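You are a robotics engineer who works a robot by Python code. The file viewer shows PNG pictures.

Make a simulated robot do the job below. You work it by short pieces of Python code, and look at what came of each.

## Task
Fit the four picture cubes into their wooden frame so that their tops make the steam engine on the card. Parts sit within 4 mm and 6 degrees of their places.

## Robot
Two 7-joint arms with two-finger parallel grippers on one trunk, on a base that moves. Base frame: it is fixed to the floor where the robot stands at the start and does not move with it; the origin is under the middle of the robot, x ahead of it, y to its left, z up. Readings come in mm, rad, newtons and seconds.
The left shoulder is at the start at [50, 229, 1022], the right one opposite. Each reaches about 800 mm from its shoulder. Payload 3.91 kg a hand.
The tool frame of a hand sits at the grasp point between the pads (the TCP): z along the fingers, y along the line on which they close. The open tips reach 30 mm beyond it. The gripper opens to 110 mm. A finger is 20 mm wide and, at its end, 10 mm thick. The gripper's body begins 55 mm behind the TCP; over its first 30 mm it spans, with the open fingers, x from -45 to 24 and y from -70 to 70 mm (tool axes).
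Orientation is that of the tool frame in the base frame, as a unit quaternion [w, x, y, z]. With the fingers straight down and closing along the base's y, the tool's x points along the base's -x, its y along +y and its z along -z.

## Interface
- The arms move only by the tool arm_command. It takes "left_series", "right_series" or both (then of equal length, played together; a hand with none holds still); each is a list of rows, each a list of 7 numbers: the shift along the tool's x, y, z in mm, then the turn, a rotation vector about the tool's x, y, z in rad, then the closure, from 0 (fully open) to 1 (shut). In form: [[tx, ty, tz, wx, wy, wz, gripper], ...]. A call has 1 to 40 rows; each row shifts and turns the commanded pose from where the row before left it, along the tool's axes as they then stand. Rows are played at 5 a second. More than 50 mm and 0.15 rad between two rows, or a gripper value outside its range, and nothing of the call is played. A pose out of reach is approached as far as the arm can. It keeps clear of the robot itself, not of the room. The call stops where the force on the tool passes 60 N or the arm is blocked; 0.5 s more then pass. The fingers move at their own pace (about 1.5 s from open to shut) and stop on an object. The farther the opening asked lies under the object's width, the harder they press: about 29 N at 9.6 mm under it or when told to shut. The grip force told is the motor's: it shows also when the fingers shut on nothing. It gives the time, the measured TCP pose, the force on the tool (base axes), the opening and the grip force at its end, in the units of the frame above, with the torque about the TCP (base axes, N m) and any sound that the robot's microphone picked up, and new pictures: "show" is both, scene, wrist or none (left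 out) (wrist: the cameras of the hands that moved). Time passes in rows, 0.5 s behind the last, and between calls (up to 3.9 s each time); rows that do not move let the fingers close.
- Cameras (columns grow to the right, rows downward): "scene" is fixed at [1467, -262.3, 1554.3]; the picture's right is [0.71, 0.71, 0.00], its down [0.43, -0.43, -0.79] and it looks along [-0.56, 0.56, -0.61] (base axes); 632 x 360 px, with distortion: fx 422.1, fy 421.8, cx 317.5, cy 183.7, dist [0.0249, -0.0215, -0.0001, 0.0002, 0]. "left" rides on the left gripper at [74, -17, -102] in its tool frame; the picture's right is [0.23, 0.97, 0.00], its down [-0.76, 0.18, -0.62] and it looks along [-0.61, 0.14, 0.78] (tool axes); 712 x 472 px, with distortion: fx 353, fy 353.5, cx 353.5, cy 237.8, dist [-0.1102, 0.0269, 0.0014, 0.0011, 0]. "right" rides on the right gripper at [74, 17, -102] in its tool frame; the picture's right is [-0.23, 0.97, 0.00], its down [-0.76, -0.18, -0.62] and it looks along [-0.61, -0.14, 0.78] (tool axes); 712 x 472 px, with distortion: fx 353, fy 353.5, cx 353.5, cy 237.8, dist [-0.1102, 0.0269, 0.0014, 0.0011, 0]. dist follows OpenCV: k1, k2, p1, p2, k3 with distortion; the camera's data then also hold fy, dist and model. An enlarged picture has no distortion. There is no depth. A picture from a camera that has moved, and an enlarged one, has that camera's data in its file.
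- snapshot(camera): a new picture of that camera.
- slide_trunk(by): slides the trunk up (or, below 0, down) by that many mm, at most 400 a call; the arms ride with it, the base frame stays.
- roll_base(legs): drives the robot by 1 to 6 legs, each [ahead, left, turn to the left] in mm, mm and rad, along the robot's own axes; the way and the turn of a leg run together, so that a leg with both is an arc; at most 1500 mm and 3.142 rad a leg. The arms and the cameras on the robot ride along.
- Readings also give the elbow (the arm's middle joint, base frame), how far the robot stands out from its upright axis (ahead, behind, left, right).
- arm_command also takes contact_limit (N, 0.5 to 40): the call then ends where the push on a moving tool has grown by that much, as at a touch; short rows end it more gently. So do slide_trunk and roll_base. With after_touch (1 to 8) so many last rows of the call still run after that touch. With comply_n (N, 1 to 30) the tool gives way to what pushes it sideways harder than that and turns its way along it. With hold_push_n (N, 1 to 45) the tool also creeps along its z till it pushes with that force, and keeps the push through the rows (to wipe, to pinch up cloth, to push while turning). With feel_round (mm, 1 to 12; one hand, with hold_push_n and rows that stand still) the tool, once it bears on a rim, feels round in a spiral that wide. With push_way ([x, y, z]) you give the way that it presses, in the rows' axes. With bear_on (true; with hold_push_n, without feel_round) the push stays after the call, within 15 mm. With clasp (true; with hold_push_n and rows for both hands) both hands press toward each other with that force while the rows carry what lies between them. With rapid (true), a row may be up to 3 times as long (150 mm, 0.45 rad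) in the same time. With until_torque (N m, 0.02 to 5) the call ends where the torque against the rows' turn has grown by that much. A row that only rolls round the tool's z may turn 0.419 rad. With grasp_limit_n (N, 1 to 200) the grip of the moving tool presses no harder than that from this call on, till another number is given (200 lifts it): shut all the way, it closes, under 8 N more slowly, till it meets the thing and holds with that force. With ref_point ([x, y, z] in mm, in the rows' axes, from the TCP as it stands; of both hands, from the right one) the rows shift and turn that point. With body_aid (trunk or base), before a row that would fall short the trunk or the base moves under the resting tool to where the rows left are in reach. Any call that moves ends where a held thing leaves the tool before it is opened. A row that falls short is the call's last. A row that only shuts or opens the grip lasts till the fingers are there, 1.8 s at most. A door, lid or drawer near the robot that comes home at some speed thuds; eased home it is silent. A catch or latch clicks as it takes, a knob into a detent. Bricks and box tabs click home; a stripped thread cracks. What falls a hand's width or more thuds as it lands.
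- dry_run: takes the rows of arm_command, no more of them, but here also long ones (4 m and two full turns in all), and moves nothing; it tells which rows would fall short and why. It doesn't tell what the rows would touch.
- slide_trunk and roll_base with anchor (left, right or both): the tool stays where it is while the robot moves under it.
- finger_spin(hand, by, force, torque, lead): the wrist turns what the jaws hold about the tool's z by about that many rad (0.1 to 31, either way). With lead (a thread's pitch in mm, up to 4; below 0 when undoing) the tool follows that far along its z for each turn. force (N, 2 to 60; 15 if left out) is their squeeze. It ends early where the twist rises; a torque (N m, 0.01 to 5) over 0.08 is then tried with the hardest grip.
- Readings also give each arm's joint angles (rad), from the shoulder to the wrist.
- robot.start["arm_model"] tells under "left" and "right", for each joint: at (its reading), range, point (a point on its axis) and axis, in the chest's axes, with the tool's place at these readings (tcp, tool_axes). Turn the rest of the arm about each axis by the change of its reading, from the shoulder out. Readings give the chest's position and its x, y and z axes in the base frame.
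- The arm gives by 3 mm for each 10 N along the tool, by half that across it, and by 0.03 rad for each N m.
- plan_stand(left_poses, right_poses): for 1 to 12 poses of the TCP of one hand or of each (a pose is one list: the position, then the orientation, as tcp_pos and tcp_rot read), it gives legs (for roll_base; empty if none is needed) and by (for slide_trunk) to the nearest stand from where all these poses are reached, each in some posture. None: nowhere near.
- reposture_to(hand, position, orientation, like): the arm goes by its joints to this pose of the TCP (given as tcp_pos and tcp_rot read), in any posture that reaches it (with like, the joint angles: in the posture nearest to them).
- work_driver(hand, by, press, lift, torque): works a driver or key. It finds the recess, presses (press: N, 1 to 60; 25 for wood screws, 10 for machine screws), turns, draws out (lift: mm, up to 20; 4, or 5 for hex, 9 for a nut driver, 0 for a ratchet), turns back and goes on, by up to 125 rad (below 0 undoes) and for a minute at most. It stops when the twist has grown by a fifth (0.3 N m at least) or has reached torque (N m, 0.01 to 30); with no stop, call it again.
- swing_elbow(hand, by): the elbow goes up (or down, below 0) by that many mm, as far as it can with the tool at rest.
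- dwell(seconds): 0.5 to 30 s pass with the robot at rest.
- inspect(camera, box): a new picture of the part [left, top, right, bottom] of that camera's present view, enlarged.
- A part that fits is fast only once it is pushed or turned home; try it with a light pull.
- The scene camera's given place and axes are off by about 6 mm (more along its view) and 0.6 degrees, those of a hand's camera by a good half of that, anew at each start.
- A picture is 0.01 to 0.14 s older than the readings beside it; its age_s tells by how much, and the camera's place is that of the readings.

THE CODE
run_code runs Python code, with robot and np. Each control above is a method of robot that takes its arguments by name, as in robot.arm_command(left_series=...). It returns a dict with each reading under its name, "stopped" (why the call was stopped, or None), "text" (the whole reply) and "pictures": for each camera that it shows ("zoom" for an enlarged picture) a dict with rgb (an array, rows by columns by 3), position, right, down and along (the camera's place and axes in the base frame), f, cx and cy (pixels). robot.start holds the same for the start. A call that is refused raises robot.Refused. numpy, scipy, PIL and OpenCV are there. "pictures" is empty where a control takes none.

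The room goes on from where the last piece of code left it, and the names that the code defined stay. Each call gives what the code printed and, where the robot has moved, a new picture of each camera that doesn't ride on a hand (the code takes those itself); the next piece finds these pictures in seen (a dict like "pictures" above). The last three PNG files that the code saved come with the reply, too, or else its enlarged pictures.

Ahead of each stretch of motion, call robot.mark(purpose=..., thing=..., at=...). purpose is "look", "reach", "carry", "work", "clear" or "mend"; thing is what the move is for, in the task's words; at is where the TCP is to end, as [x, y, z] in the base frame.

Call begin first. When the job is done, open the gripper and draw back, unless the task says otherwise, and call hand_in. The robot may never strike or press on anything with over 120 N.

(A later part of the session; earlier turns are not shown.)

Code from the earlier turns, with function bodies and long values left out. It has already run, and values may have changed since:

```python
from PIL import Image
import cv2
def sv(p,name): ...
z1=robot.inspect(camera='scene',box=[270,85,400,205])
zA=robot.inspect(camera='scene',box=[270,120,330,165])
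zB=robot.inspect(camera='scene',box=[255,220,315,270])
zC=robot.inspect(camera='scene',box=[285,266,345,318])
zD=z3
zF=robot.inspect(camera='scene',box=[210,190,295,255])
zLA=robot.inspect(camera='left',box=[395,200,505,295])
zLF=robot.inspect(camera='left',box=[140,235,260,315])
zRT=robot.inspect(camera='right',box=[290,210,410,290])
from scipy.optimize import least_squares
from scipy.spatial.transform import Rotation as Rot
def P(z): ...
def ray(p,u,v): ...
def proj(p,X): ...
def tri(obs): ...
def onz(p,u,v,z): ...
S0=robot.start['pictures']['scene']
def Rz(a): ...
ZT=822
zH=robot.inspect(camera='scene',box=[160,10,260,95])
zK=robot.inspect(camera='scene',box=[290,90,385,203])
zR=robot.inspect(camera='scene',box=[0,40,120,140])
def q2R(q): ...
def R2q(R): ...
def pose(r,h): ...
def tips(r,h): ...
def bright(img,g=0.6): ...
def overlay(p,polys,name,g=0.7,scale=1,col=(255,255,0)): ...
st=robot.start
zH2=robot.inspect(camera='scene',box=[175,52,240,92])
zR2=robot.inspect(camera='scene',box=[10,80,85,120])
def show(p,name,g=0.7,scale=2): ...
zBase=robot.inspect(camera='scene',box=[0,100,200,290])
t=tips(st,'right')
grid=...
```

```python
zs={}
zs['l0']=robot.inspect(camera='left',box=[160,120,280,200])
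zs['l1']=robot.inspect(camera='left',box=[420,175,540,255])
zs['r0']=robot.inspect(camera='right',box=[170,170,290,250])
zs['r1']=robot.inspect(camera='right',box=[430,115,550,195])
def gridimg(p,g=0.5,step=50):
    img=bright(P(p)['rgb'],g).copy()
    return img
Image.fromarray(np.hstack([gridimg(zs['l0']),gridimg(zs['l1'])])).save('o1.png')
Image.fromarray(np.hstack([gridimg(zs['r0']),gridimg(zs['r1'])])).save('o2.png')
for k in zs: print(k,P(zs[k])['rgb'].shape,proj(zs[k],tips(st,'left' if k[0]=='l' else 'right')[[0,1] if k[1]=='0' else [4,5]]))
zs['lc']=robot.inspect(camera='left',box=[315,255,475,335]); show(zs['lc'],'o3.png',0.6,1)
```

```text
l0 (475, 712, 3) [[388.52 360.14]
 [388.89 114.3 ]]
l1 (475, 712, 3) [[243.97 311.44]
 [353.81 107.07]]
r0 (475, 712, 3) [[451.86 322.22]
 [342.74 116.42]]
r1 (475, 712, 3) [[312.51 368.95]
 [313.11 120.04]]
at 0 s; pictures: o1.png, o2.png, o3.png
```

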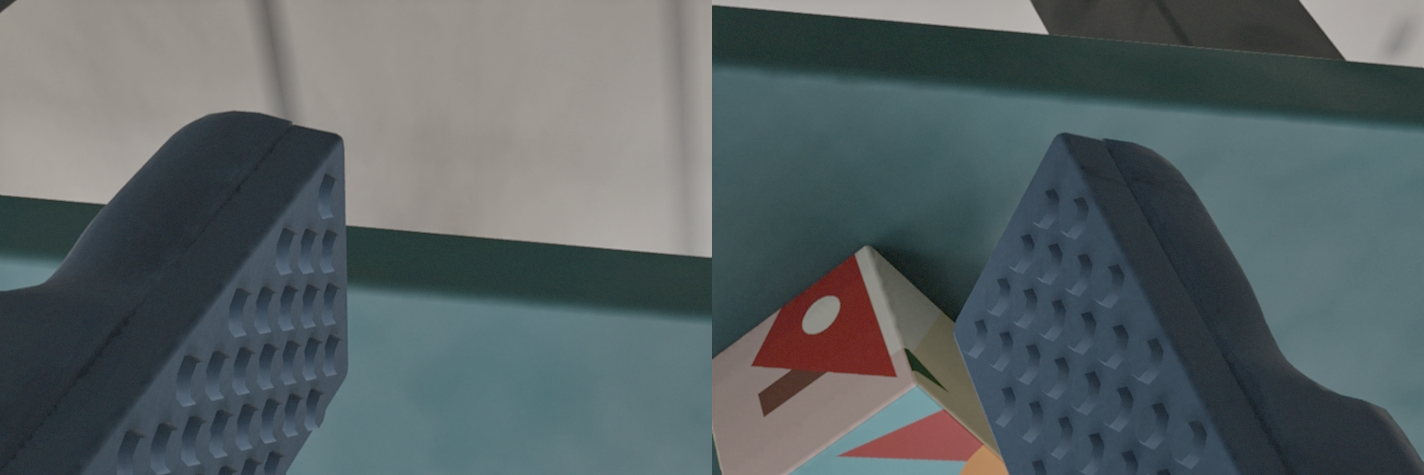

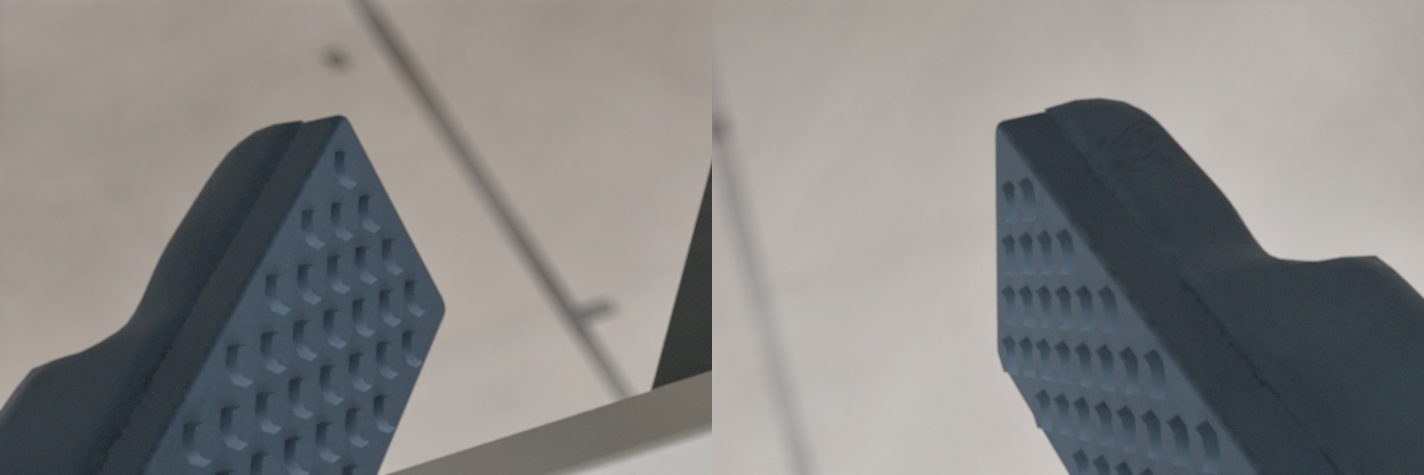

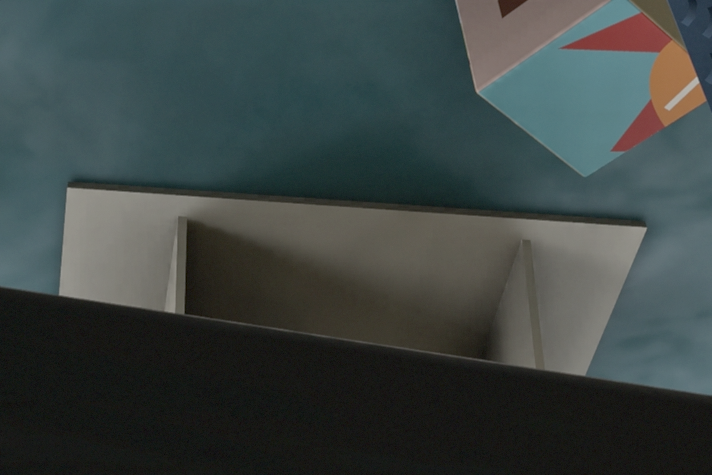

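```python
def corr(p,c):
    p=dict(P(p)); B=np.array([p['right'],p['down'],p['along']]).T
    U,_,Vt=np.linalg.svd(B);B=U@Vt
    p['position']=np.array(p['position'])+B@c[:3]
    B=B@Rot.from_rotvec(c[3:]).as_matrix()
    p['right'],p['down'],p['along']=B.T
    return p
class BA:
    def __init__(s): s.v={};s.pr={};s.res={}
    def add(s,n,x,sig=None,mean=None):
        s.v[n]=np.atleast_1d(np.array(x,float))
        if sig is not None: s.pr[n]=(s.v[n].copy() if mean is None else np.array(mean,float),np.array(sig,float))
    def unpack(s,x):
        o={};i=0
        for n in s.v: o[n]=x[i:i+len(s.v[n])];i+=len(s.v[n])
        return o
    def f(s,x):
        v=s.unpack(x)
        return np.concatenate([np.ravel(fn(v)) for fn in s.res.values()]+[np.ravel((v[n]-m)/sg) for n,(m,sg) in s.pr.items()])
    def solve(s,verbose=True):
        r=least_squares(s.f,np.concatenate(list(s.v.values())),loss='soft_l1',f_scale=2,x_scale='jac')
        s.v=s.unpack(r.x); s.sd=s.unpack(np.sqrt(np.diag(np.linalg.pinv(r.jac.T@r.jac))))
        if verbose:
            for n in s.v: print(n,np.array2string(s.v[n],precision=4 if n.startswith('c_') else 2),np.array2string(s.sd[n],precision=3))
            print({n:round(float(np.sqrt(np.mean(np.square(fn(s.v))))),2) for n,fn in s.res.items()})
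ba=BA()
ba.add('c_scene',np.zeros(6),[6,6,10,.0105,.0105,.0105])
for h in('left','right'): ba.add('c_'+h,np.zeros(6),[3.5,3.5,5,.006,.006,.006])
ba.add('zt',822);ba.add('s',49);ba.add('pad',[0.5,10,30],[0.5,0.3,0.5])
ba.add('A',[622,497,-30]);ba.add('B',[919,171,16]);ba.add('C',[1071,130,-19]);ba.add('D',[1025,648,-6.5])
ba.add('F',[800,169,15]);ba.add('Fd',[118,30,102,6],[10,10,10,3]) # outer, height, inner, floor
def cubept(v,n,idx):
    c=v[n];s=v['s'][0]
    return np.array([c[0],c[1],v['zt'][0]+s/2])+np.array(idx,float)*s/2@Rz(np.radians(c[2])).T
def framept(v,idx,n='F'):
    c=v[n];o,hh,inn,fl=v['Fd'];out=[]
    for sx,sy,k in idx:
        w,z={'ot':(o,hh),'ob':(o,0),'it':(inn,hh),'if':(inn,fl),'of':(o,fl)}[k]
        out.append([sx*w/2,sy*w/2,z])
    return np.array([c[0],c[1],v['zt'][0]])+np.array(out)@Rz(np.radians(c[2])).T
def padpt(v,r,h,idx):
    p,R=pose(r,h);w=r[h+'_gripper_width']/2+v['pad'][0]
    return np.array([p+R@np.array([sx*v['pad'][1],sy*w,v['pad'][2]]) for sx,sy in idx])
def obs(name,cam,pic,fn,uv,sig=1.5):
    uv=np.array(uv,float); pic={k:x for k,x in P(pic).items() if k!='rgb'}
    ba.res[name]=lambda v:(proj(corr(pic,v['c_'+cam]),fn(v))-uv)/sig
obs('sA','scene',zA,lambda v:cubept(v,'A',[(-1,-1,1),(-1,1,1),(1,1,1),(1,-1,1),(1,-1,-1),(1,1,-1),(-1,-1,-1)]),[(232,110),(352,93),(383,154),(260,170),(264,277),(384,259),(236,213)])
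obs('sB','scene',zB,lambda v:cubept(v,'B',[(-1,-1,1),(-1,1,1),(1,1,1),(1,-1,1),(-1,-1,-1),(1,-1,-1),(1,1,-1)]),[(192,138),(278,45),(405,95),(323,193),(203,246),(330,300),(409,197)])
obs('sC','scene',zC,lambda v:cubept(v,'C',[(-1,-1,1),(-1,1,1),(1,1,1),(1,-1,1),(-1,-1,-1),(1,-1,-1),(1,1,-1)]),[(218,92),(367,37),(441,153),(286,212),(222,199),(289,319),(437,260)])
obs('sD','scene',zD,lambda v:cubept(v,'D',[(-1,-1,1),(-1,1,1),(1,1,1),(1,-1,1),(-1,-1,-1),(1,-1,-1),(1,1,-1)]),[(250,123),(323,83),(415,134),(340,176),(233,214),(323,268),(395,224)])
obs('sF','scene',zF,lambda v:framept(v,[(-1,1,'ot'),(1,1,'ot'),(1,-1,'ot'),(-1,-1,'ot'),(-1,-1,'ob'),(1,-1,'ob'),(1,1,'ob'),(-1,1,'it'),(1,1,'it'),(1,-1,'it'),(-1,-1,'it'),(1,-1,'of')]),[(283,41),(490,123),(335,283),(117,187),(126,235),(338,331),(492,172),(286,56),(463,128),(329,263),(145,183),(337,320)])
obs('lA','left',zLA,lambda v:cubept(v,'A',[(1,-1,1),(-1,-1,1),(1,1,1),(1,-1,-1),(-1,-1,-1)]),[(219,311),(378,200),(339,406),(191,188),(334,80)])
obs('lF','left',zLF,lambda v:framept(v,[(-1,1,'ot'),(-1,1,'ob'),(-1,1,'of'),(-1,1,'it')]),[(463,209),(497,128),(489,148),(436,233)],2)
obs('sHl','scene',zH2,lambda v:padpt(v,st,'left',[(-1,-1),(-1,1),(1,1)]),np.array([(435,593),(1020,390),(951,357)])/2,2)
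obs('sHr','scene',zR2,lambda v:padpt(v,st,'right',[(-1,-1)]),np.array([(464,552)])/2,2)
# fingertips in the hand cameras: in the tool frame
def tooloff(r,h,pic):
    p,R=pose(r,h);pic=P(pic)
    return R.T@(pic['position']-p),R.T@np.array([pic['right'],pic['down'],pic['along']]).T
for h in('left','right'): print(h,tooloff(st,h,st['pictures'][h]))
obs('l0','left',zs['l0'],lambda v:padpt(v,st,'left',[(-1,-1),(1,-1)]),[(348,376),(344,135)],5)
obs('l1','left',zs['l1'],lambda v:padpt(v,st,'left',[(-1,1),(1,1)]),[(241,330),(348,131)],5)
obs('r0','right',zs['r0'],lambda v:padpt(v,st,'right',[(-1,-1),(1,-1)]),[(446,308),(344,114)],5)
obs('r1','right',zs['r1'],lambda v:padpt(v,st,'right',[(-1,1),(1,1)]),[(286,360),(284,122)],5)
ba.add('T0',[639,-113]);ba.add('K0',[741,370,825])
obs('sT0','scene',zBase,lambda v:[[*v['T0'],v['zt'][0]]],[(462/2,569/2)],1.5)
obs('rT0','right',zRT,lambda v:[[*v['T0'],v['zt'][0]]],[(332,329)],3)
obs('sK0','scene',z1,lambda v:[v['K0']],[(196.5,290)],1.5)
obs('lK0','left',zs['lc'],lambda v:[v['K0']],[(67,187)],2)
ba.solve()
```

```text
left (array([  74.27,  -17.45, -101.43]), array([[ 0.23, -0.76, -0.61],
       [ 0.97,  0.18,  0.14],
       [ 0.  , -0.62,  0.78]]))
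right (array([  72.9,   16.6, -102.2]), array([[-0.23, -0.76, -0.61],
       [ 0.97, -0.18, -0.14],
       [-0.  , -0.62,  0.78]]))
c_scene [1.1973 3.6108 3.1514 0.0061 0.0104 0.007 ] [3.469 3.013 2.278 0.002 0.003 0.002]
c_left [ 2.0802 -1.7378  1.4384 -0.0002 -0.0026 -0.0003] [0.555 0.636 1.001 0.003 0.003 0.002]
c_right [ 0.6887  0.9836 -4.8033 -0.002   0.0024  0.0003] [0.775 0.821 1.106 0.005 0.004 0.003]
zt [821.04] [1.055]
s [49.09] [0.17]
pad [ 0.78  9.8  29.99] [0.331 0.144 0.493]
A [626.33 515.08 -29.89] [0.895 1.012 0.315]
B [922.3  182.47  15.61] [1.173 1.476 0.42 ]
C [1074.25  139.18  -20.05] [1.301 1.871 0.365]
D [1032.9   661.07   -7.03] [1.405 2.393 0.566]
F [801.92 183.06  14.25] [1.119 1.148 0.234]
Fd [118.95  28.98 101.77   7.16] [0.464 0.471 0.558 0.677]
T0 [634.9  -98.05] [2.266 1.499]
K0 [746.13 384.16 823.9 ] [1.539 1.211 1.611]
{'sA': 0.41, 'sB': 1.07, 'sC': 0.57, 'sD': 0.48, 'sF': 0.44, 'lA': 0.55, 'lF': 0.37, 'sHl': 0.19, 'sHr': 0.24, 'l0': 0.24, 'l1': 0.26, 'r0': 0.21, 'r1': 0.14, 'sT0': 0.3, 'rT0': 0.12, 'sK0': 0.17, 'lK0': 0.08}
at 0 s; pictures: none, as the robot has not moved
```

```python
V=ba.v
def C(p,cam): return corr(p,ba.v['c_'+cam])
zb=C(zBase,'scene')
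def sym(p,a,b):
    o,d=ray(p,*a);o2,d2=ray(p,*b);m=np.array([1,-1,1]);o2=o2*m;d2=d2*m
    t=np.linalg.lstsq(np.array([d,-d2]).T,o2-o,rcond=None)[0];return o+t[0]*d,o2+t[1]*d2
print('screws',sym(zb,(121/2,243/2),(388/2,144/2)))
print('thigh low',sym(zb,(275/2,560/2),(556/2,416/2)))
print('thigh top',sym(zb,(187/2,372/2),(462/2,255/2)))
def ony(p,u,v,y):
    o,d=ray(p,u,v);return o+d*(y-o[1])/d[1]
print('chest strip',ony(zb,265/2,100/2,0),ony(zb,235/2,10/2,0),ony(C(zR,'scene'),185,130,0))
print('knee',ony(zb,548/2,503/2,130),ony(zb,630/2,445/2,250))
zt=V['zt'][0]
s0=C(S0,'scene');l0=C(st['pictures']['left'],'left');r0=C(st['pictures']['right'],'right')
T1=onz(l0,1193/2,405/2,zt);T2=onz(C(zD,'scene'),501,152,zt);T0=np.array([*V['T0'],zt])
TH=np.arctan2(-(T1-T0)[0],(T1-T0)[1]);print('table',T0,T1,T2,np.degrees(TH))
RT=Rz(TH)
def uv(X): return np.array(X)@RT
print(uv(T0),uv(T1),uv(T2))
for n in 'ABCDF': print(n,uv([*V[n][:2],0]),V[n][2]-np.degrees(TH))
print('legs',uv(onz(l0,862/2,143/2,0)),uv(onz(l0,445/2,104/2,0)),uv(onz(l0,342/2,52/2,0)),uv(onz(r0,742/2,210/2,0)),uv(onz(s0,402,341,0)))
print('white',uv(tri([(zb,353/2,552/2),(C(zRT,'right'),105,165)])[0]))
k=C(z1,'scene')
print('card base',[uv(onz(k,*p,zt)) for p in [(197,291),(315,345),(430,243)]],uv(onz(C(zs['lc'],'left'),646,228,zt+3)))
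def onv(p,u,v,vv):
    o,d=ray(p,u,v);o=uv(o);d=uv(d);return o+d*(vv-o[1])/d[1]
print('card top',onv(k,227,108,258),onv(k,358,26,458))
```

```text
screws (array([ -39.54, -117.66,  753.  ]), array([ -39.72, -117.66,  753.35]))
thigh low (array([ 122.09, -138.09,  488.06]), array([ 119.77, -138.06,  491.  ]))
thigh top (array([  43.43, -125.27,  658.18]), array([  42.77, -125.27,  659.24]))
chest strip [128.31   0.   915.39] [ 152.36    0.   1002.89] [ 150.15    0.   1080.41]
knee [ 19.12 130.   307.05] [-24.09 250.   290.21]
table [634.9  -98.05 821.04] [527.1  690.01 821.04] [1066.34  765.15  821.04] 7.789022747322468
[ 615.75 -183.19  821.04] [615.75 612.21 821.04] [1160.2   613.58  821.04]
A [690.36 425.45   0.  ] -37.67885012150995
B [938.52  55.79   0.  ] 7.825392108561454
C [1083.21   -7.69    0.  ] -27.836330316257353
D [1112.96  514.98    0.  ] -14.818210915433946
F [819.33  72.69   0.  ] 6.460880998915526
legs [656.04 550.05   0.  ] [ 652.16 -111.91    0.  ] [ 583.88 -265.44    0.  ] [ 659.67 -120.71    0.  ] [1106.15  540.94    0.  ]
white [ 546.35 -215.24  819.64]
card base [array([790.22, 281.02, 821.04]), array([928.04, 281.63, 821.04]), array([928.76, 485.14, 821.04])] [792.97 479.22 824.04]
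card top [ 849.7   258.   1049.33] [ 847.05  458.   1046.1 ]
at 0 s; pictures: none, as the robot has not moved
```

```python
AM={h:{k:np.array(v) for k,v in st['arm_model'][h].items()} for h in('left','right')}
def rod(a,t):
    K=np.array([[0,-a[2],a[1]],[a[2],0,-a[0]],[-a[1],a[0],0]]);return np.eye(3)+np.sin(t)*K+(1-np.cos(t))*K@K
for h in AM: AM[h]['axis']=AM[h]['axis']/np.linalg.norm(AM[h]['axis'],axis=1)[:,None]
def fk(h,q):
    m=AM[h];R=np.eye(3);t=np.zeros(3);pts=[];ax=[]
    for i in range(7):
        pts.append(R@m['point'][i]+t);ax.append(R@m['axis'][i])
        Ri=rod(m['axis'][i],q[i]-m['at'][i]);t=t+R@(m['point'][i]-Ri@m['point'][i]);R=R@Ri
    return R@m['tcp']+t,R@m['tool_axes'].T,np.array(pts),np.array(ax)
def rv(R): return cv2.Rodrigues(R)[0].ravel()
def ik(h,p,R,q0,it=60,qn=None,k=0.15):
    q=np.array(q0,float);lo,hi=AM[h]['range'].T;mid=(lo+hi)/2;hw=(hi-lo)/2
    for i in range(it):
        pp,RR,pts,ax=fk(h,q)
        e=np.r_[(p-pp)/300,rv(R@RR.T)]
        J=np.vstack([np.cross(ax,pp-pts).T/300,ax.T])
        Ji=J.T@np.linalg.inv(J@J.T+1e-3*np.eye(6))
        n=-((q-mid)/hw)**3*2 if qn is None else (np.array(qn)-q)
        dq=Ji@e+((np.eye(7)-Ji@J)@n*k if i<it-6 else 0)
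        q=np.clip(q+dq*min(1,0.4/(np.abs(dq).max()+1e-9)),lo,hi)
    pp,RR,pts,ax=fk(h,q)
    return q,np.linalg.norm(p-pp)+300*np.linalg.norm(rv(R@RR.T)),np.minimum(q-lo,hi-q).min(),pts
for h in AM: print(fk(h,st[h+'_joint angles'])[:2])
r=robot.dry_run(left_series=[[-200,0,200,0,0,0,0]]);print(r)
r=robot.dry_run(right_series=[[-100,0,200,0,0,0,0],[0,0,0,0,0,1.5,0],[0,0,0,0,0,1.6,0]]);print(r)
r=robot.dry_run(right_series=[[-100,0,200,0,0,0,0],[0,0,0,0,0,-1.5,0],[0,0,0,0,0,-1.6,0]]);print(r)
```

```text
(array([446.1 , 348.42,  65.6 ]), array([[-1.,  0.,  0.],
       [ 0.,  1., -0.],
       [-0., -0., -1.]]))
(array([351.82, -22.48,  87.45]), array([[-1.,  0., -0.],
       [ 0.,  1., -0.],
       [ 0., -0., -1.]]))
{'stopped': None, 'text': 'left hand would fall short: row 1 (row 1: joint 1, 2 at its end (1 is at the shoulder); short by 64.0 mm and 0.0 rad; another posture of the arm reaches the last pose; with body_aid the robot looks for a place from which the rows are in reach)', 'left hand would fall short': 'row 1 (row 1: joint 1, 2 at its end (1 is at the shoulder); short by 64.0 mm and 0.0 rad; another posture of the arm reaches the last pose; with body_aid the robot looks for a place from which the rows are in reach)', 'pictures': {}}
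{'stopped': None, 'text': 'every row is in reach', 'every row is in reach': '', 'pictures': {}}
{'stopped': None, 'text': 'right hand would fall short: row 2, 3 (row 2: joint 7 at its end (1 is at the shoulder); short by 1.0 mm and 0.349 rad; another posture of the arm reaches the last pose; with body_aid the robot looks for a place from which the rows are in reach)', 'right hand would fall short': 'row 2, 3 (row 2: joint 7 at its end (1 is at the shoulder); short by 1.0 mm and 0.349 rad; another posture of the arm reaches the last pose; with body_aid the robot looks for a place from which the rows are in reach)', 'pictures': {}}
at 0 s; pictures: scene
```

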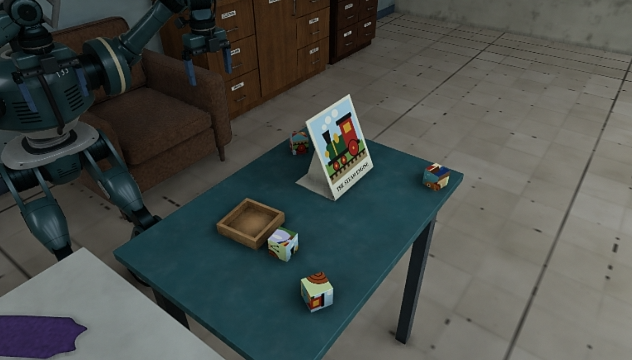

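```python
def handR(phi,al,side):
    phi,al=np.radians([phi,al]);d=np.array([np.cos(phi),np.sin(phi),0]);Z=np.array([0,0,1.])
    z=-(np.sin(al)*d+np.cos(al)*Z);x=side*(np.cos(al)*d-np.sin(al)*Z)
    return np.array([x,np.cross(z,x),z]).T
rng=np.random.default_rng(0)
def ikall(h,p,R,n=8):
    out=[]
    for j5,j6 in [(0,1),(0,-1),(2,1),(2,-1),(-2,1),(-2,-1)]:
      for j7 in(-2,2):
        q,e,m,pts=ik(h,p,R,[1.0,0.5,-0.7,1.3,j5,j6,j7],it=50)
        if e<2 and not any(np.abs(q-o[0]).max()<0.6 for o in out): out.append((q,m,pts))
    return sorted(out,key=lambda o:-o[1])
O={n:(uv([*V[n][:2],0])[:2],V[n][2]-np.degrees(TH)) for n in 'ABCDF'}
def tcpfor(tip,R): return np.array(tip)-30*R[:,2]
import time;t0=time.time()
ch=np.array([430,240,1130.])
tests=[]
for s in(1,-1):
    tests+=[('Bpick',s,'right',[*(O['B'][0]+[9,1]),843],handR(O['B'][1],25,s)),
     ('Bplace',s,'right',[797,45,862],handR(O['F'][1],-65,s)),
     ('Cpick',s,'right',[*O['C'][0],843],handR(O['C'][1],-45,s)),
     ('Dpick',s,'left',[*O['D'][0],843],handR(O['D'][1],-45,s)),
     ('Apick',s,'left',[*O['A'][0],843],handR(O['A'][1],0,s)),
     ('Apick2',s,'left',[*O['A'][0],843],handR(O['A'][1]+90,0,s)),
     ('placeR',s,'right',[820,73,860],handR(O['F'][1],0,s)),
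     ('placeU',s,'right',[820,73,860],handR(O['F'][1]+90,0,s)),
     ('placeR',s,'left',[820,73,860],handR(O['F'][1],0,s)),
     ('placeU',s,'left',[820,73,860],handR(O['F'][1]+90,0,s))]
for n,s,h,tip,R in sorted(tests,key=lambda t:t[0]):
    print(n,s,h)
    for q,m,pts in ikall(h,tcpfor(tip,R)-ch,R)[:3]: print('   ',q,round(m,2),'elbow',pts[3]+ch)
print(time.time()-t0)
```

```text
Apick 1 left
Apick -1 left
Apick2 1 left
Apick2 -1 left
Bpick 1 right
    [ 1.5   0.32 -1.77  0.88 -1.3   1.76  0.41] 0.25 elbow [ 779.39  -67.85 1104.58]
    [ 1.37  0.33 -1.47  0.88  1.58 -1.88 -2.71] 0.13 elbow [ 774.6   -69.49 1073.16]
Bpick -1 right
    [ 1.47  0.32 -1.7   0.88 -1.36  1.78 -2.72] 0.22 elbow [ 778.4   -68.95 1097.44]
    [ 1.37  0.33 -1.47  0.88  1.59 -1.88  0.43] 0.13 elbow [ 774.66  -69.47 1073.45]
Bplace 1 right
Bplace -1 right
Cpick 1 right
    [ 1.16  0.58 -1.37  1.43  0.46 -1.34 -1.7 ] 0.67 elbow [ 729.55 -142.42 1026.65]
    [ 1.39  0.58 -1.72  1.43 -2.51  1.24  1.61] 0.35 elbow [ 744.55 -143.65 1079.11]
    [ 0.6  -0.27  0.15  1.43  2.53  1.25  0.36] 0.13 elbow [665.01  90.97 893.63]
Cpick -1 right
    [ 0.99  0.53 -1.1   1.43  0.31 -1.4   1.29] 0.61 elbow [ 716.85 -129.97  986.74]
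    [ 1.5   0.56 -1.88  1.43 -2.43  1.18 -1.45] 0.43 elbow [ 750.84 -138.78 1103.33]
    [ 0.6  -0.01 -0.16  1.43  2.77  1.38 -2.55] 0.09 elbow [671.03  18.54 885.17]
Dpick 1 left
    [ 1.11  0.79 -1.25  1.31 -2.12  0.72  0.35] 0.75 elbow [ 689.9   676.59 1033.42]
    [ 1.3   0.81 -1.57  1.31  1.12 -0.59 -2.69] 0.32 elbow [ 699.15  680.85 1070.26]
    [ 0.76 -0.18  0.55  1.31  0.01 -1.31  2.4 ] 0.23 elbow [703.32 424.96 918.64]
Dpick -1 left
    [ 0.74  0.55 -0.5   1.31  0.73 -1.02  0.02] 0.95 elbow [674.89 621.74 942.47]
    [ 1.41  0.81 -1.74  1.31 -1.98  0.53 -2.63] 0.37 elbow [ 704.77  679.58 1089.87]
    [ 0.66  0.34 -0.17  1.31 -2.6   1.16  2.96] 0.04 elbow [675.54 569.48 910.57]
placeR 1 right
    [ 1.43  0.83 -1.57  2.06  1.43 -1.52 -2.02] 0.46 elbow [ 702.54 -203.35 1097.98]
    [ 1.51  0.82 -1.67  2.06 -1.68  1.47  1.13] 0.46 elbow [ 704.8  -202.76 1113.62]
placeR 1 left
    [ 1.43 -0.26 -1.58  1.21  1.44 -1.55 -1.55] 0.14 elbow [ 771.43  369.61 1089.18]
    [ 1.58 -0.28 -1.76  1.21 -1.49  1.4   1.59] 0.12 elbow [ 772.89  365.58 1130.45]
placeR -1 right
    [ 1.39  0.83 -1.53  2.06  1.42 -1.55  1.12] 0.46 elbow [ 701.34 -203.22 1089.84]
    [ 1.53  0.82 -1.69  2.06 -1.67  1.45 -2.01] 0.46 elbow [ 705.4  -202.41 1117.97]
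placeR -1 left
    [ 1.42 -0.26 -1.56  1.21  1.42 -1.56  1.59] 0.14 elbow [ 770.95  369.63 1085.82]
    [ 1.58 -0.28 -1.75  1.21 -1.5   1.4  -1.55] 0.13 elbow [ 773.02  365.95 1128.51]
placeU 1 right
    [ 1.51  0.82 -1.67  2.06 -1.67  1.46 -0.44] 0.46 elbow [ 704.96 -202.67 1114.75]
    [ 1.3   0.82 -1.43  2.06  1.38 -1.61  2.68] 0.32 elbow [ 698.61 -202.14 1072.75]
placeU 1 left
    [ 1.42 -0.26 -1.57  1.21  1.42 -1.56  0.02] 0.14 elbow [ 771.02  369.57 1086.43]
placeU -1 right
    [ 1.38  0.83 -1.52  2.06  1.42 -1.55 -0.45] 0.46 elbow [ 701.22 -203.2  1089.1 ]
    [ 1.46  0.83 -1.61  2.06 -1.7   1.5   2.7 ] 0.31 elbow [ 703.47 -203.19 1103.92]
placeU -1 left
    [ 1.58 -0.28 -1.76  1.21 -1.49  1.4   0.02] 0.13 elbow [ 772.96  365.79 1129.71]
    [ 0.97 -0.38 -1.04  1.21  0.71 -1.96  2.93] 0.02 elbow [718.45 337.92 980.21]
2.3574819564819336
at 0 s; pictures: none, as the robot has not moved
```

```python
def best(h,tip,R,ch):
    o=ikall(h,tcpfor(tip,R)-ch,R)
    return o[0] if o else None
for ub,vb,zc in [(430,220,1200),(430,220,1260),(400,220,1160),(400,220,1200),(400,220,1240),(380,220,1160),(380,220,1200)]:
    ch=np.array([ub,vb,zc],float);row=[]
    for n,h,tip,R in [('Bp20','right',[947,56,843],handR(O['B'][1],20,1)),('Bp30','right',[947,56,843],handR(O['B'][1],30,1)),('Bp40','right',[947,56,843],handR(O['B'][1],40,1)),
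        ('Bl70','right',[797,45,862],handR(O['F'][1],-70,1)),('Bl60','right',[797,45,862],handR(O['F'][1],-60,1)),('Bl50','right',[797,45,862],handR(O['F'][1],-50,1)),
        ('C45','right',[*O['C'][0],843],handR(O['C'][1],-45,1)),('D45','left',[*O['D'][0],843],handR(O['D'][1],-45,1)),
        ('A0','left',[*O['A'][0],843],handR(O['A'][1],0,1)),('plL','left',[797,95,867],handR(O['F'][1],0,1))]:
        o=best(h,tip,R,ch);row.append(f"{n}:"+('--' if o is None else f"{o[1]:.2f}/{o[0][3]:.2f}"))
    print(ch,' '.join(row))
```

```text
[ 430.  220. 1200.] Bp20:0.42/0.90 Bp30:0.21/0.42 Bp40:-- Bl70:0.22/2.30 Bl60:0.13/2.38 Bl50:0.08/2.43 C45:0.75/1.28 D45:0.77/1.15 A0:0.09/2.42 plL:0.29/1.42
[ 430.  220. 1260.] Bp20:0.48/0.71 Bp30:-- Bp40:-- Bl70:0.43/2.08 Bl60:0.33/2.18 Bl50:0.26/2.25 C45:0.78/1.11 D45:0.84/0.96 A0:0.23/2.29 plL:0.27/1.32
[ 400.  220. 1160.] Bp20:0.33/0.70 Bp30:-- Bp40:-- Bl70:0.14/2.37 Bl60:0.07/2.44 Bl50:0.05/2.46 C45:0.76/1.20 D45:0.92/1.05 A0:0.12/2.39 plL:0.28/1.35
[ 400.  220. 1200.] Bp20:0.37/0.58 Bp30:-- Bp40:-- Bl70:0.27/2.25 Bl60:0.19/2.32 Bl50:0.15/2.36 C45:0.79/1.11 D45:0.91/0.95 A0:0.18/2.33 plL:0.27/1.31
[ 400.  220. 1240.] Bp20:0.33/0.37 Bp30:-- Bp40:-- Bl70:0.40/2.11 Bl60:0.31/2.20 Bl50:0.26/2.25 C45:0.73/0.99 D45:0.66/0.81 A0:0.26/2.25 plL:0.26/1.25
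[ 380.  220. 1160.] Bp20:0.28/0.39 Bp30:-- Bp40:-- Bl70:0.18/2.33 Bl60:0.12/2.39 Bl50:0.10/2.41 C45:0.78/1.07 D45:0.87/0.90 A0:0.19/2.33 plL:0.27/1.27
[ 380.  220. 1200.] Bp20:-- Bp30:-- Bp40:-- Bl70:0.30/2.21 Bl60:0.23/2.28 Bl50:0.20/2.31 C45:0.73/0.97 D45:0.75/0.78 A0:0.25/2.27 plL:0.26/1.22
at 0 s; pictures: none, as the robot has not moved
```

```python
def W(X): return RT@np.array(X,float)
goal=W([420,220,0]); 
robot.mark(purpose='reach',thing='picture cubes',at=[float(x) for x in goal+RT@np.array([445,348,1288.])])
r=robot.slide_trunk(by=200);print(r['text'])
leg=Rz(-TH/2)@goal/np.sinc(TH/2/np.pi)
if r['stopped'] is None:
    r=robot.roll_base(legs=[[float(leg[0]),float(leg[1]),float(TH)]]);print(r['text'],goal)
last=r
pl=robot.snapshot(camera='left');pr=robot.snapshot(camera='right')
print(pl.keys())
pl=pl['pictures']['left'];pr=pr['pictures']['right']
show(pl,'o1.png',0.7,1);show(pr,'o2.png',0.7,1)
```

```text
t: 3.1
left_tcp_pos: [445.9, 347.9, 1287.9]
left_tcp_rot: [0.0, 0.001, 1.0, 0.001]
left_wrist_force: [0.2, -0.6, -0.5]
left_ft_torque: [0.04, 0.0, 0.0]
left_gripper_width: 109.9
left_gripper_force: 0.1
left_joint angles: [-0.459, 2.358, 0.691, 1.435, 2.25, -1.721, 0.365]
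left_elbow: [166.9, 441.6, 1421.6]
right_tcp_pos: [352.2, -22.3, 1307.4]
right_tcp_rot: [0.0, 0.001, 1.0, 0.001]
right_wrist_force: [0.9, 0.0, -0.5]
right_ft_torque: [-0.01, 0.01, -0.01]
right_gripper_width: 110.0
right_gripper_force: 0.2
right_joint angles: [2.025, 0.253, -1.199, 1.576, -1.08, 2.011, -1.62]
right_elbow: [321.5, -288.6, 1359.7]
trunk travel left (down, up): [-442.0, 61.0]
robot x, y, heading: [-0.4, 1.8, 0.002]
stands out: [491.0, 295.0, 511.0, 354.0]
chest position: [-0.4, 0.6, 1222.3]
chest axes: [[1.0, 0.0, 0.0], [0.0, 1.0, 0.0], [0.0, 0.0, 1.0]]
t: 6.2
left_tcp_pos: [774.2, 684.0, 1288.1]
left_tcp_rot: [0.0, -0.068, 0.998, 0.0]
left_wrist_force: [-0.3, -0.1, 1.1]
left_ft_torque: [0.0, 0.0, -0.03]
left_gripper_width: 109.9
left_gripper_force: 0.0
left_joint angles: [-0.457, 2.358, 0.693, 1.433, 2.25, -1.721, 0.363]
left_elbow: [485.0, 735.5, 1420.6]
right_tcp_pos: [731.4, 303.1, 1308.7]
right_tcp_rot: [0.0, -0.069, 0.998, 0.001]
right_wrist_force: [-0.2, -0.1, -0.2]
right_ft_torque: [-0.03, 0.0, -0.01]
right_gripper_width: 110.0
right_gripper_force: 0.0
right_joint angles: [2.025, 0.253, -1.199, 1.576, -1.079, 2.011, -1.621]
right_elbow: [735.3, 36.3, 1363.7]
trunk travel left (down, up): [-442.0, 61.0]
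robot x, y, heading: [379.1, 276.9, 0.134]
stands out: [491.0, 295.0, 510.0, 354.0]
chest position: [380.5, 276.8, 1221.9]
chest axes: [[0.9905, 0.1374, -0.0002], [-0.1374, 0.9905, -0.0001], [0.0002, 0.0001, 1.0]] [386.31 274.89   0.  ]
dict_keys(['stopped', 'text', 'taken', 'pictures'])
at 6 s; pictures: scene, o1.png, o2.png
```

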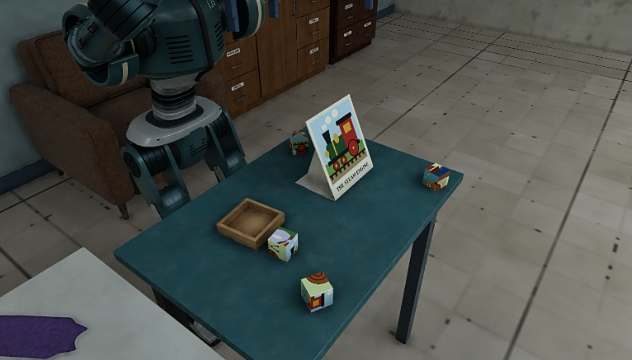

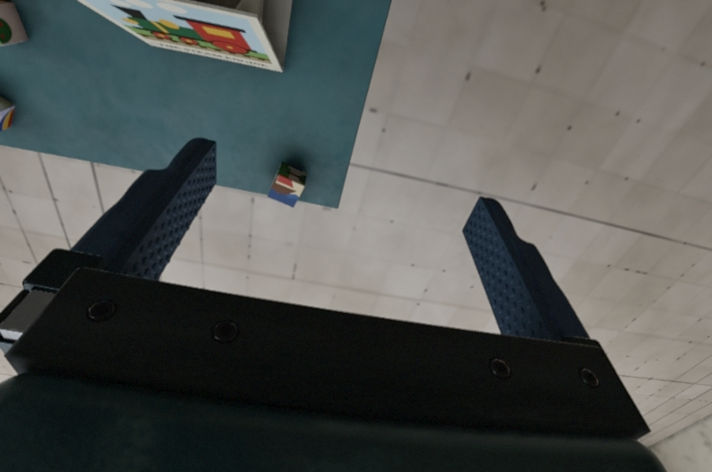

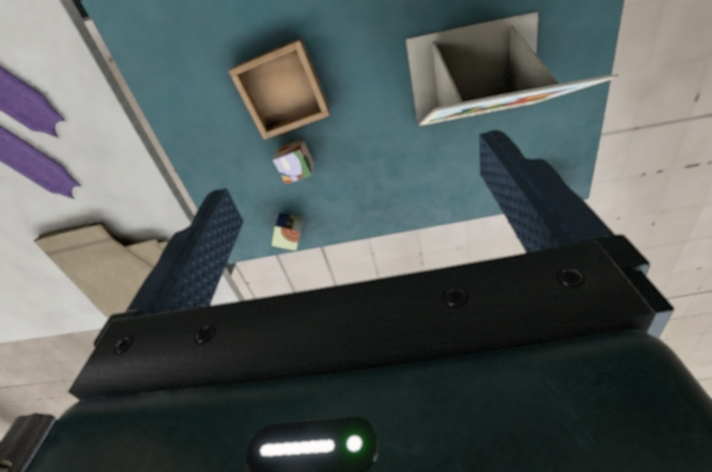

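```python
def cubepolys(v,n):
    t=[(-1,-1,1),(-1,1,1),(1,1,1),(1,-1,1)];b=[(x,y,-1) for x,y,_ in t]
    return [cubept(v,n,t),cubept(v,n,b)]+[cubept(v,n,[a,c]) for a,c in zip(t,b)]
def framepolys(v,n='F'):
    return [framept(v,[(-1,-1,k),(-1,1,k),(1,1,k),(1,-1,k)],n) for k in('ot','it','if','ob')]
zs['lD']=robot.inspect(camera='left',box=[230,145,350,225]);show(zs['lD'],'o1.png',0.55,2)
zs['rF']=robot.inspect(camera='right',box=[200,35,360,145]);show(zs['rF'],'o2.png',0.7,2)
zs['rBC']=robot.inspect(camera='right',box=[210,135,380,255]);show(zs['rBC'],'o3.png',0.7,2)
```

```text
at 6 s; pictures: o1.png, o2.png, o3.png
```

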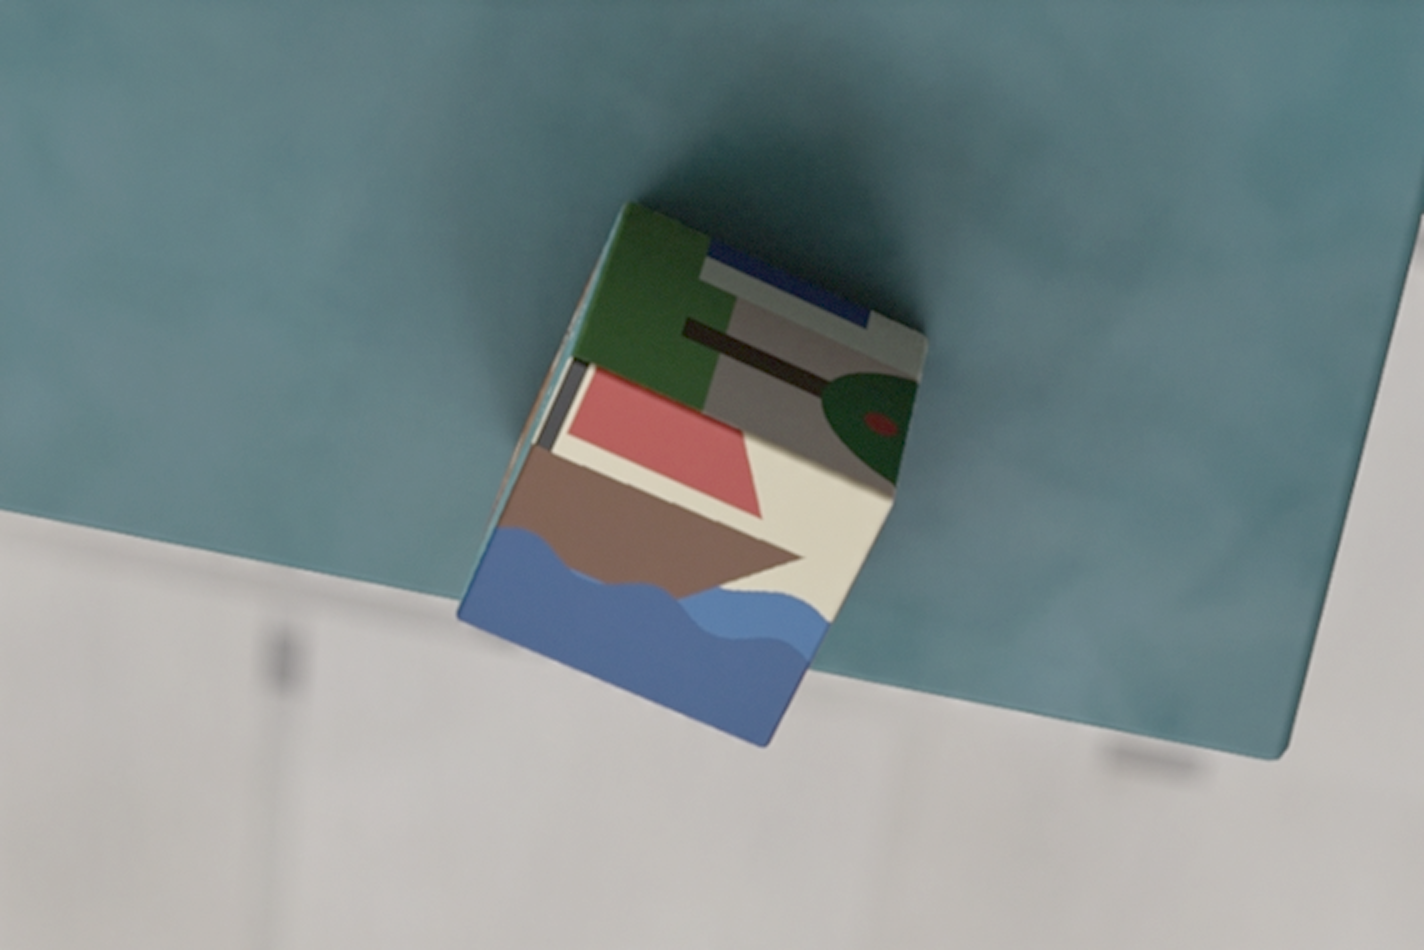

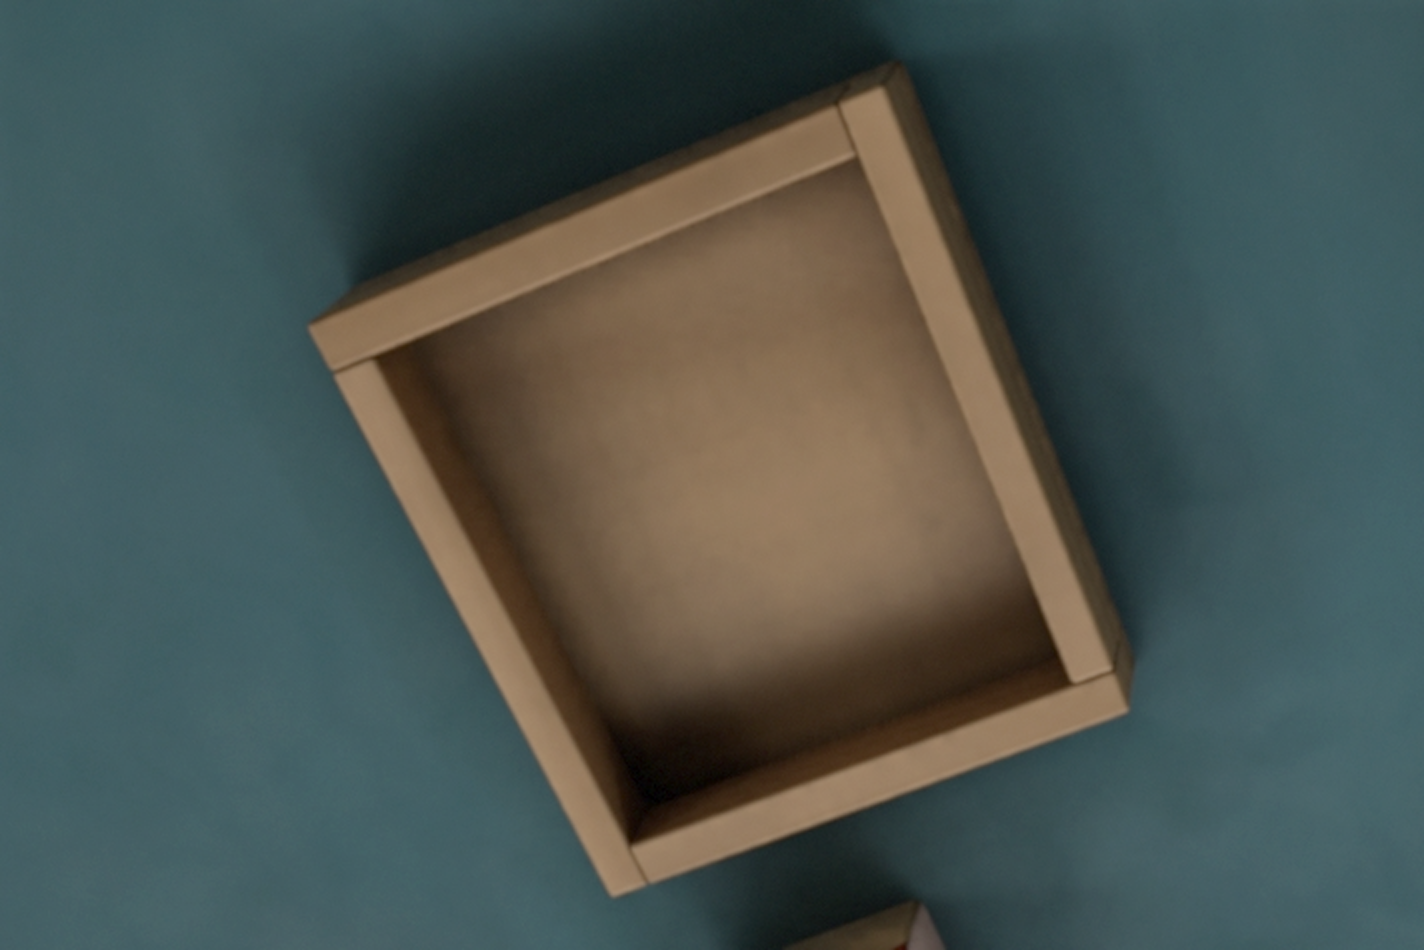

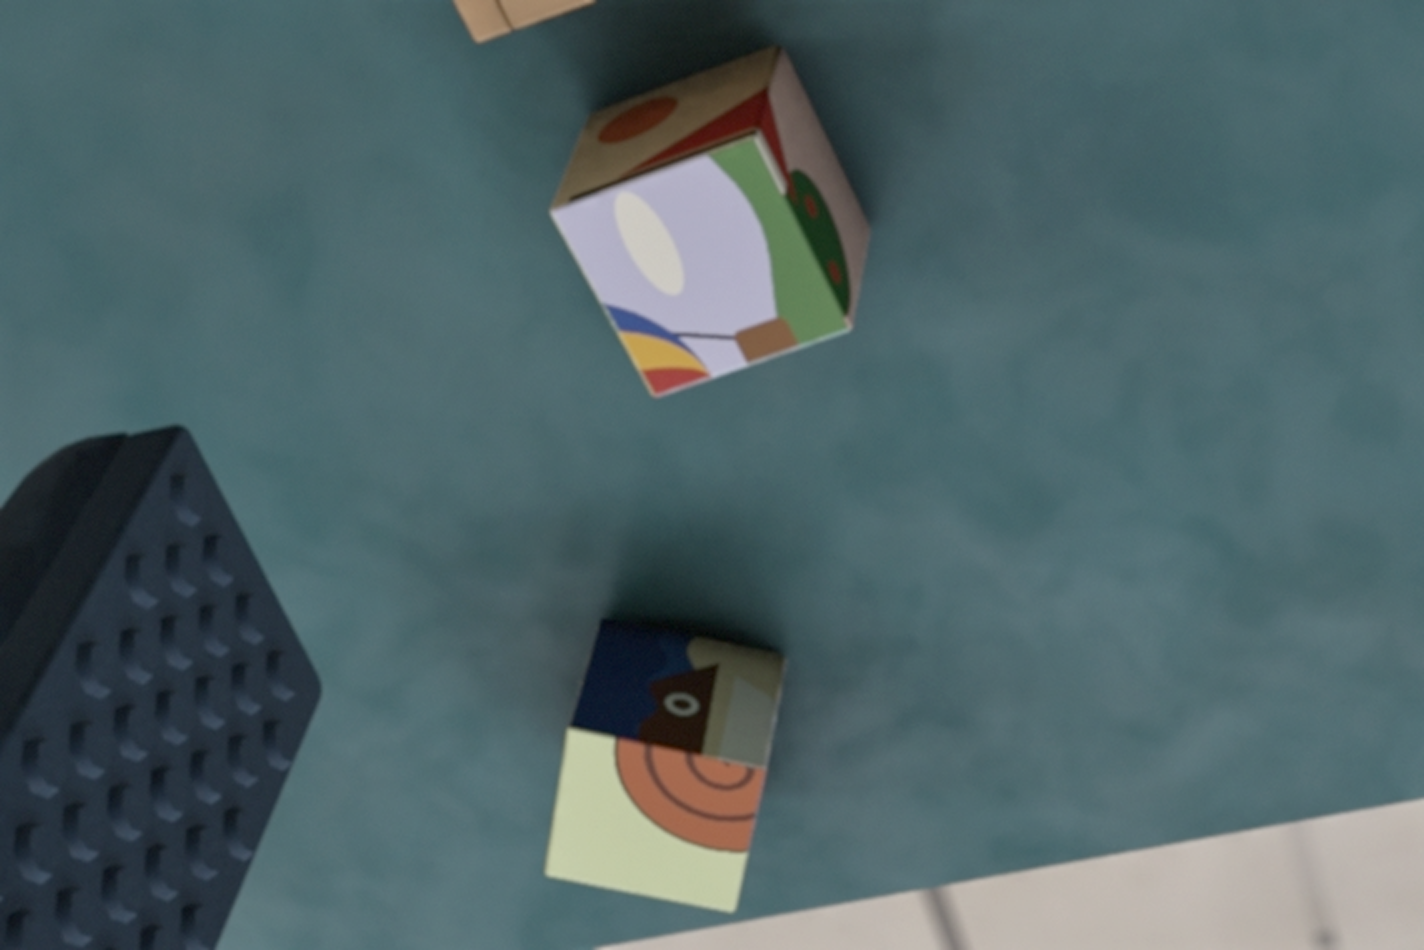

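```python
def obs(name,cam,pic,fn,uvs,sig=1.5,shot=None,sc=1):
    uvs=(np.array(uvs,float)+0.5)/sc-0.5; pic={k:x for k,x in P(pic).items() if k!='rgb'}
    if shot and 'n_'+shot not in ba.v: ba.add('n_'+shot,np.zeros(6),[.6,.6,.6,.001,.001,.001])
    ba.res[name]=lambda v:(proj(corr(pic,v['c_'+cam]+(v['n_'+shot] if shot else 0)),fn(v))-uvs)/sig
# hand camera fixed in the tool frame
CAMT={}
for h,sg in(('left',-1),('right',1)):
    Bs=[tooloff(st,h,st['pictures'][h])[1],tooloff(last,h,pl if h=='left' else pr)[1]]
    print(h,tooloff(last,h,pl if h=='left' else pr)[0],np.array2string(np.mean(Bs,0),precision=4))
    pos=np.array([74,17*sg,-102.]);a=np.array([-0.6072,-0.1418*sg,0.7818]);a/=np.linalg.norm(a)
    rgt=np.cross([0,0,1],a);rgt/=np.linalg.norm(rgt);rgt*=np.sign(rgt[1])
    CAMT[h]=(pos,np.array([rgt,np.cross(a,rgt),a]).T);print(np.array2string(CAMT[h][1],precision=4))
def intool(pic,h):
    p=dict(P(pic));p['position']=CAMT[h][0];p['right'],p['down'],p['along']=CAMT[h][1].T;return p
def padT(v,w,idx): return np.array([[sx*v['pad'][1],sy*(w/2+v['pad'][0]),v['pad'][2]] for sx,sy in idx])
obs('l0','left',intool(zs['l0'],'left'),lambda v:padT(v,110,[(-1,-1),(1,-1)]),[(348,376),(344,135)],4)
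obs('l1','left',intool(zs['l1'],'left'),lambda v:padT(v,110,[(-1,1),(1,1)]),[(241,330),(348,131)],4)
obs('r0','right',intool(zs['r0'],'right'),lambda v:padT(v,110,[(-1,-1),(1,-1)]),[(446,308),(344,114)],4)
obs('r1','right',intool(zs['r1'],'right'),lambda v:padT(v,110,[(-1,1),(1,1)]),[(286,360),(284,122)],4)
obs('lA','left',zLA,lambda v:cubept(v,'A',[(1,-1,1),(-1,-1,1),(1,1,1),(1,-1,-1),(-1,-1,-1)]),[(219,311),(378,200),(339,406),(191,188),(334,80)],shot='l0')
obs('lF','left',zLF,lambda v:framept(v,[(-1,1,'ot'),(-1,1,'ob'),(-1,1,'of'),(-1,1,'it')]),[(463,209),(497,128),(489,148),(436,233)],2,shot='l0')
obs('lK0','left',zs['lc'],lambda v:[v['K0']],[(67,187)],2,shot='l0')
obs('lD','left',zs['lD'],lambda v:cubept(v,'D',[(-1,-1,-1),(-1,1,-1),(-1,-1,1),(-1,1,1),(1,-1,1),(1,1,1)]),[(629,199),(929,336),(571,357),(894,501),(457,616),(767,748)],shot='l1',sc=2)
obs('rF','right',zs['rF'],lambda v:framept(v,[(-1,-1,'ot'),(-1,1,'ot'),(1,1,'ot'),(1,-1,'ot'),(-1,-1,'it'),(-1,1,'it'),(1,1,'it'),(1,-1,'it'),(-1,1,'ob')]),[(307,326),(883,84),(1129,711),(613,898),(375,359),(856,155),(1072,683),(630,846),(902,58)],shot='r1',sc=2)
obs('rB','right',zs['rBC'],lambda v:cubept(v,'B',[(-1,-1,1),(-1,1,1),(1,1,1),(1,-1,1),(-1,1,-1),(1,1,-1)]),[(550,210),(758,132),(852,328),(655,398),(780,44),(871,230)],shot='r1',sc=2)
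obs('rC','right',zs['rBC'],lambda v:cubept(v,'C',[(-1,-1,1),(-1,1,1),(1,1,1),(1,-1,1),(-1,1,-1),(-1,-1,-1)]),[(568,727),(765,767),(735,913),(545,876),(785,655),(602,618)],shot='r1',sc=2)
ba.solve()
```

```text
left [  74.69  -18.44 -100.7 ] [[ 0.2295 -0.761  -0.6069]
 [ 0.9733  0.1794  0.143 ]
 [ 0.0001 -0.6235  0.7818]]
[[ 0.2274 -0.7613 -0.6072]
 [ 0.9738  0.1778  0.1418]
 [-0.     -0.6235  0.7818]]
right [  72.1    18.2  -103.37] [[-0.2279 -0.7616 -0.6067]
 [ 0.9737 -0.1784 -0.1419]
 [-0.0002 -0.6231  0.7822]]
[[-0.2274 -0.7613 -0.6072]
 [ 0.9738 -0.1778 -0.1418]
 [-0.     -0.6235  0.7818]]
c_scene [1.6334 4.6528 2.6557 0.0066 0.0101 0.0078] [2.713 2.199 1.695 0.002 0.002 0.001]
c_left [ 1.588  -2.4057  1.337  -0.0012 -0.0008 -0.0005] [0.498 0.506 0.815 0.002 0.003 0.002]
c_right [ 1.0892  3.2759 -4.2303  0.0068  0.0001 -0.0002] [0.475 0.527 0.855 0.002 0.002 0.002]
zt [820.62] [0.929]
s [49.16] [0.127]
pad [ 0.87  9.79 30.  ] [0.254 0.118 0.493]
A [626.37 515.18 -29.87] [0.79  0.766 0.301]
B [922.56 182.27  15.46] [0.998 0.908 0.319]
C [1074.68  138.69  -20.01] [1.159 1.152 0.304]
D [1033.57  660.47   -7.02] [1.039 1.379 0.311]
F [802.19 182.78  14.24] [0.896 0.734 0.151]
Fd [119.2   29.14 101.48   7.37] [0.327 0.336 0.361 0.625]
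T0 [632.1  -98.12] [1.572 1.115]
K0 [746.36 384.14 823.59] [1.416 0.981 1.47 ]
n_l0 [-0.28 -0.01 -0.24 -0.   -0.   -0.  ] [0.535 0.541 0.579 0.001 0.001 0.001]
n_l1 [ 0.22 -0.05  0.01  0.    0.    0.  ] [0.584 0.564 0.59  0.001 0.001 0.001]
n_r1 [-0.19 -0.24  0.03  0.   -0.    0.  ] [0.579 0.59  0.566 0.001 0.001 0.001]
{'sA': 0.43, 'sB': 1.07, 'sC': 0.54, 'sD': 0.47, 'sF': 0.45, 'lA': 0.53, 'lF': 0.46, 'sHl': 0.31, 'sHr': 0.48, 'l0': 0.12, 'l1': 0.14, 'r0': 0.26, 'r1': 0.13, 'sT0': 0.88, 'rT0': 0.31, 'sK0': 0.23, 'lK0': 0.11, 'lD': 0.38, 'rF': 0.37, 'rB': 0.54, 'rC': 0.35}
at 6 s; pictures: none, as the robot has not moved
```

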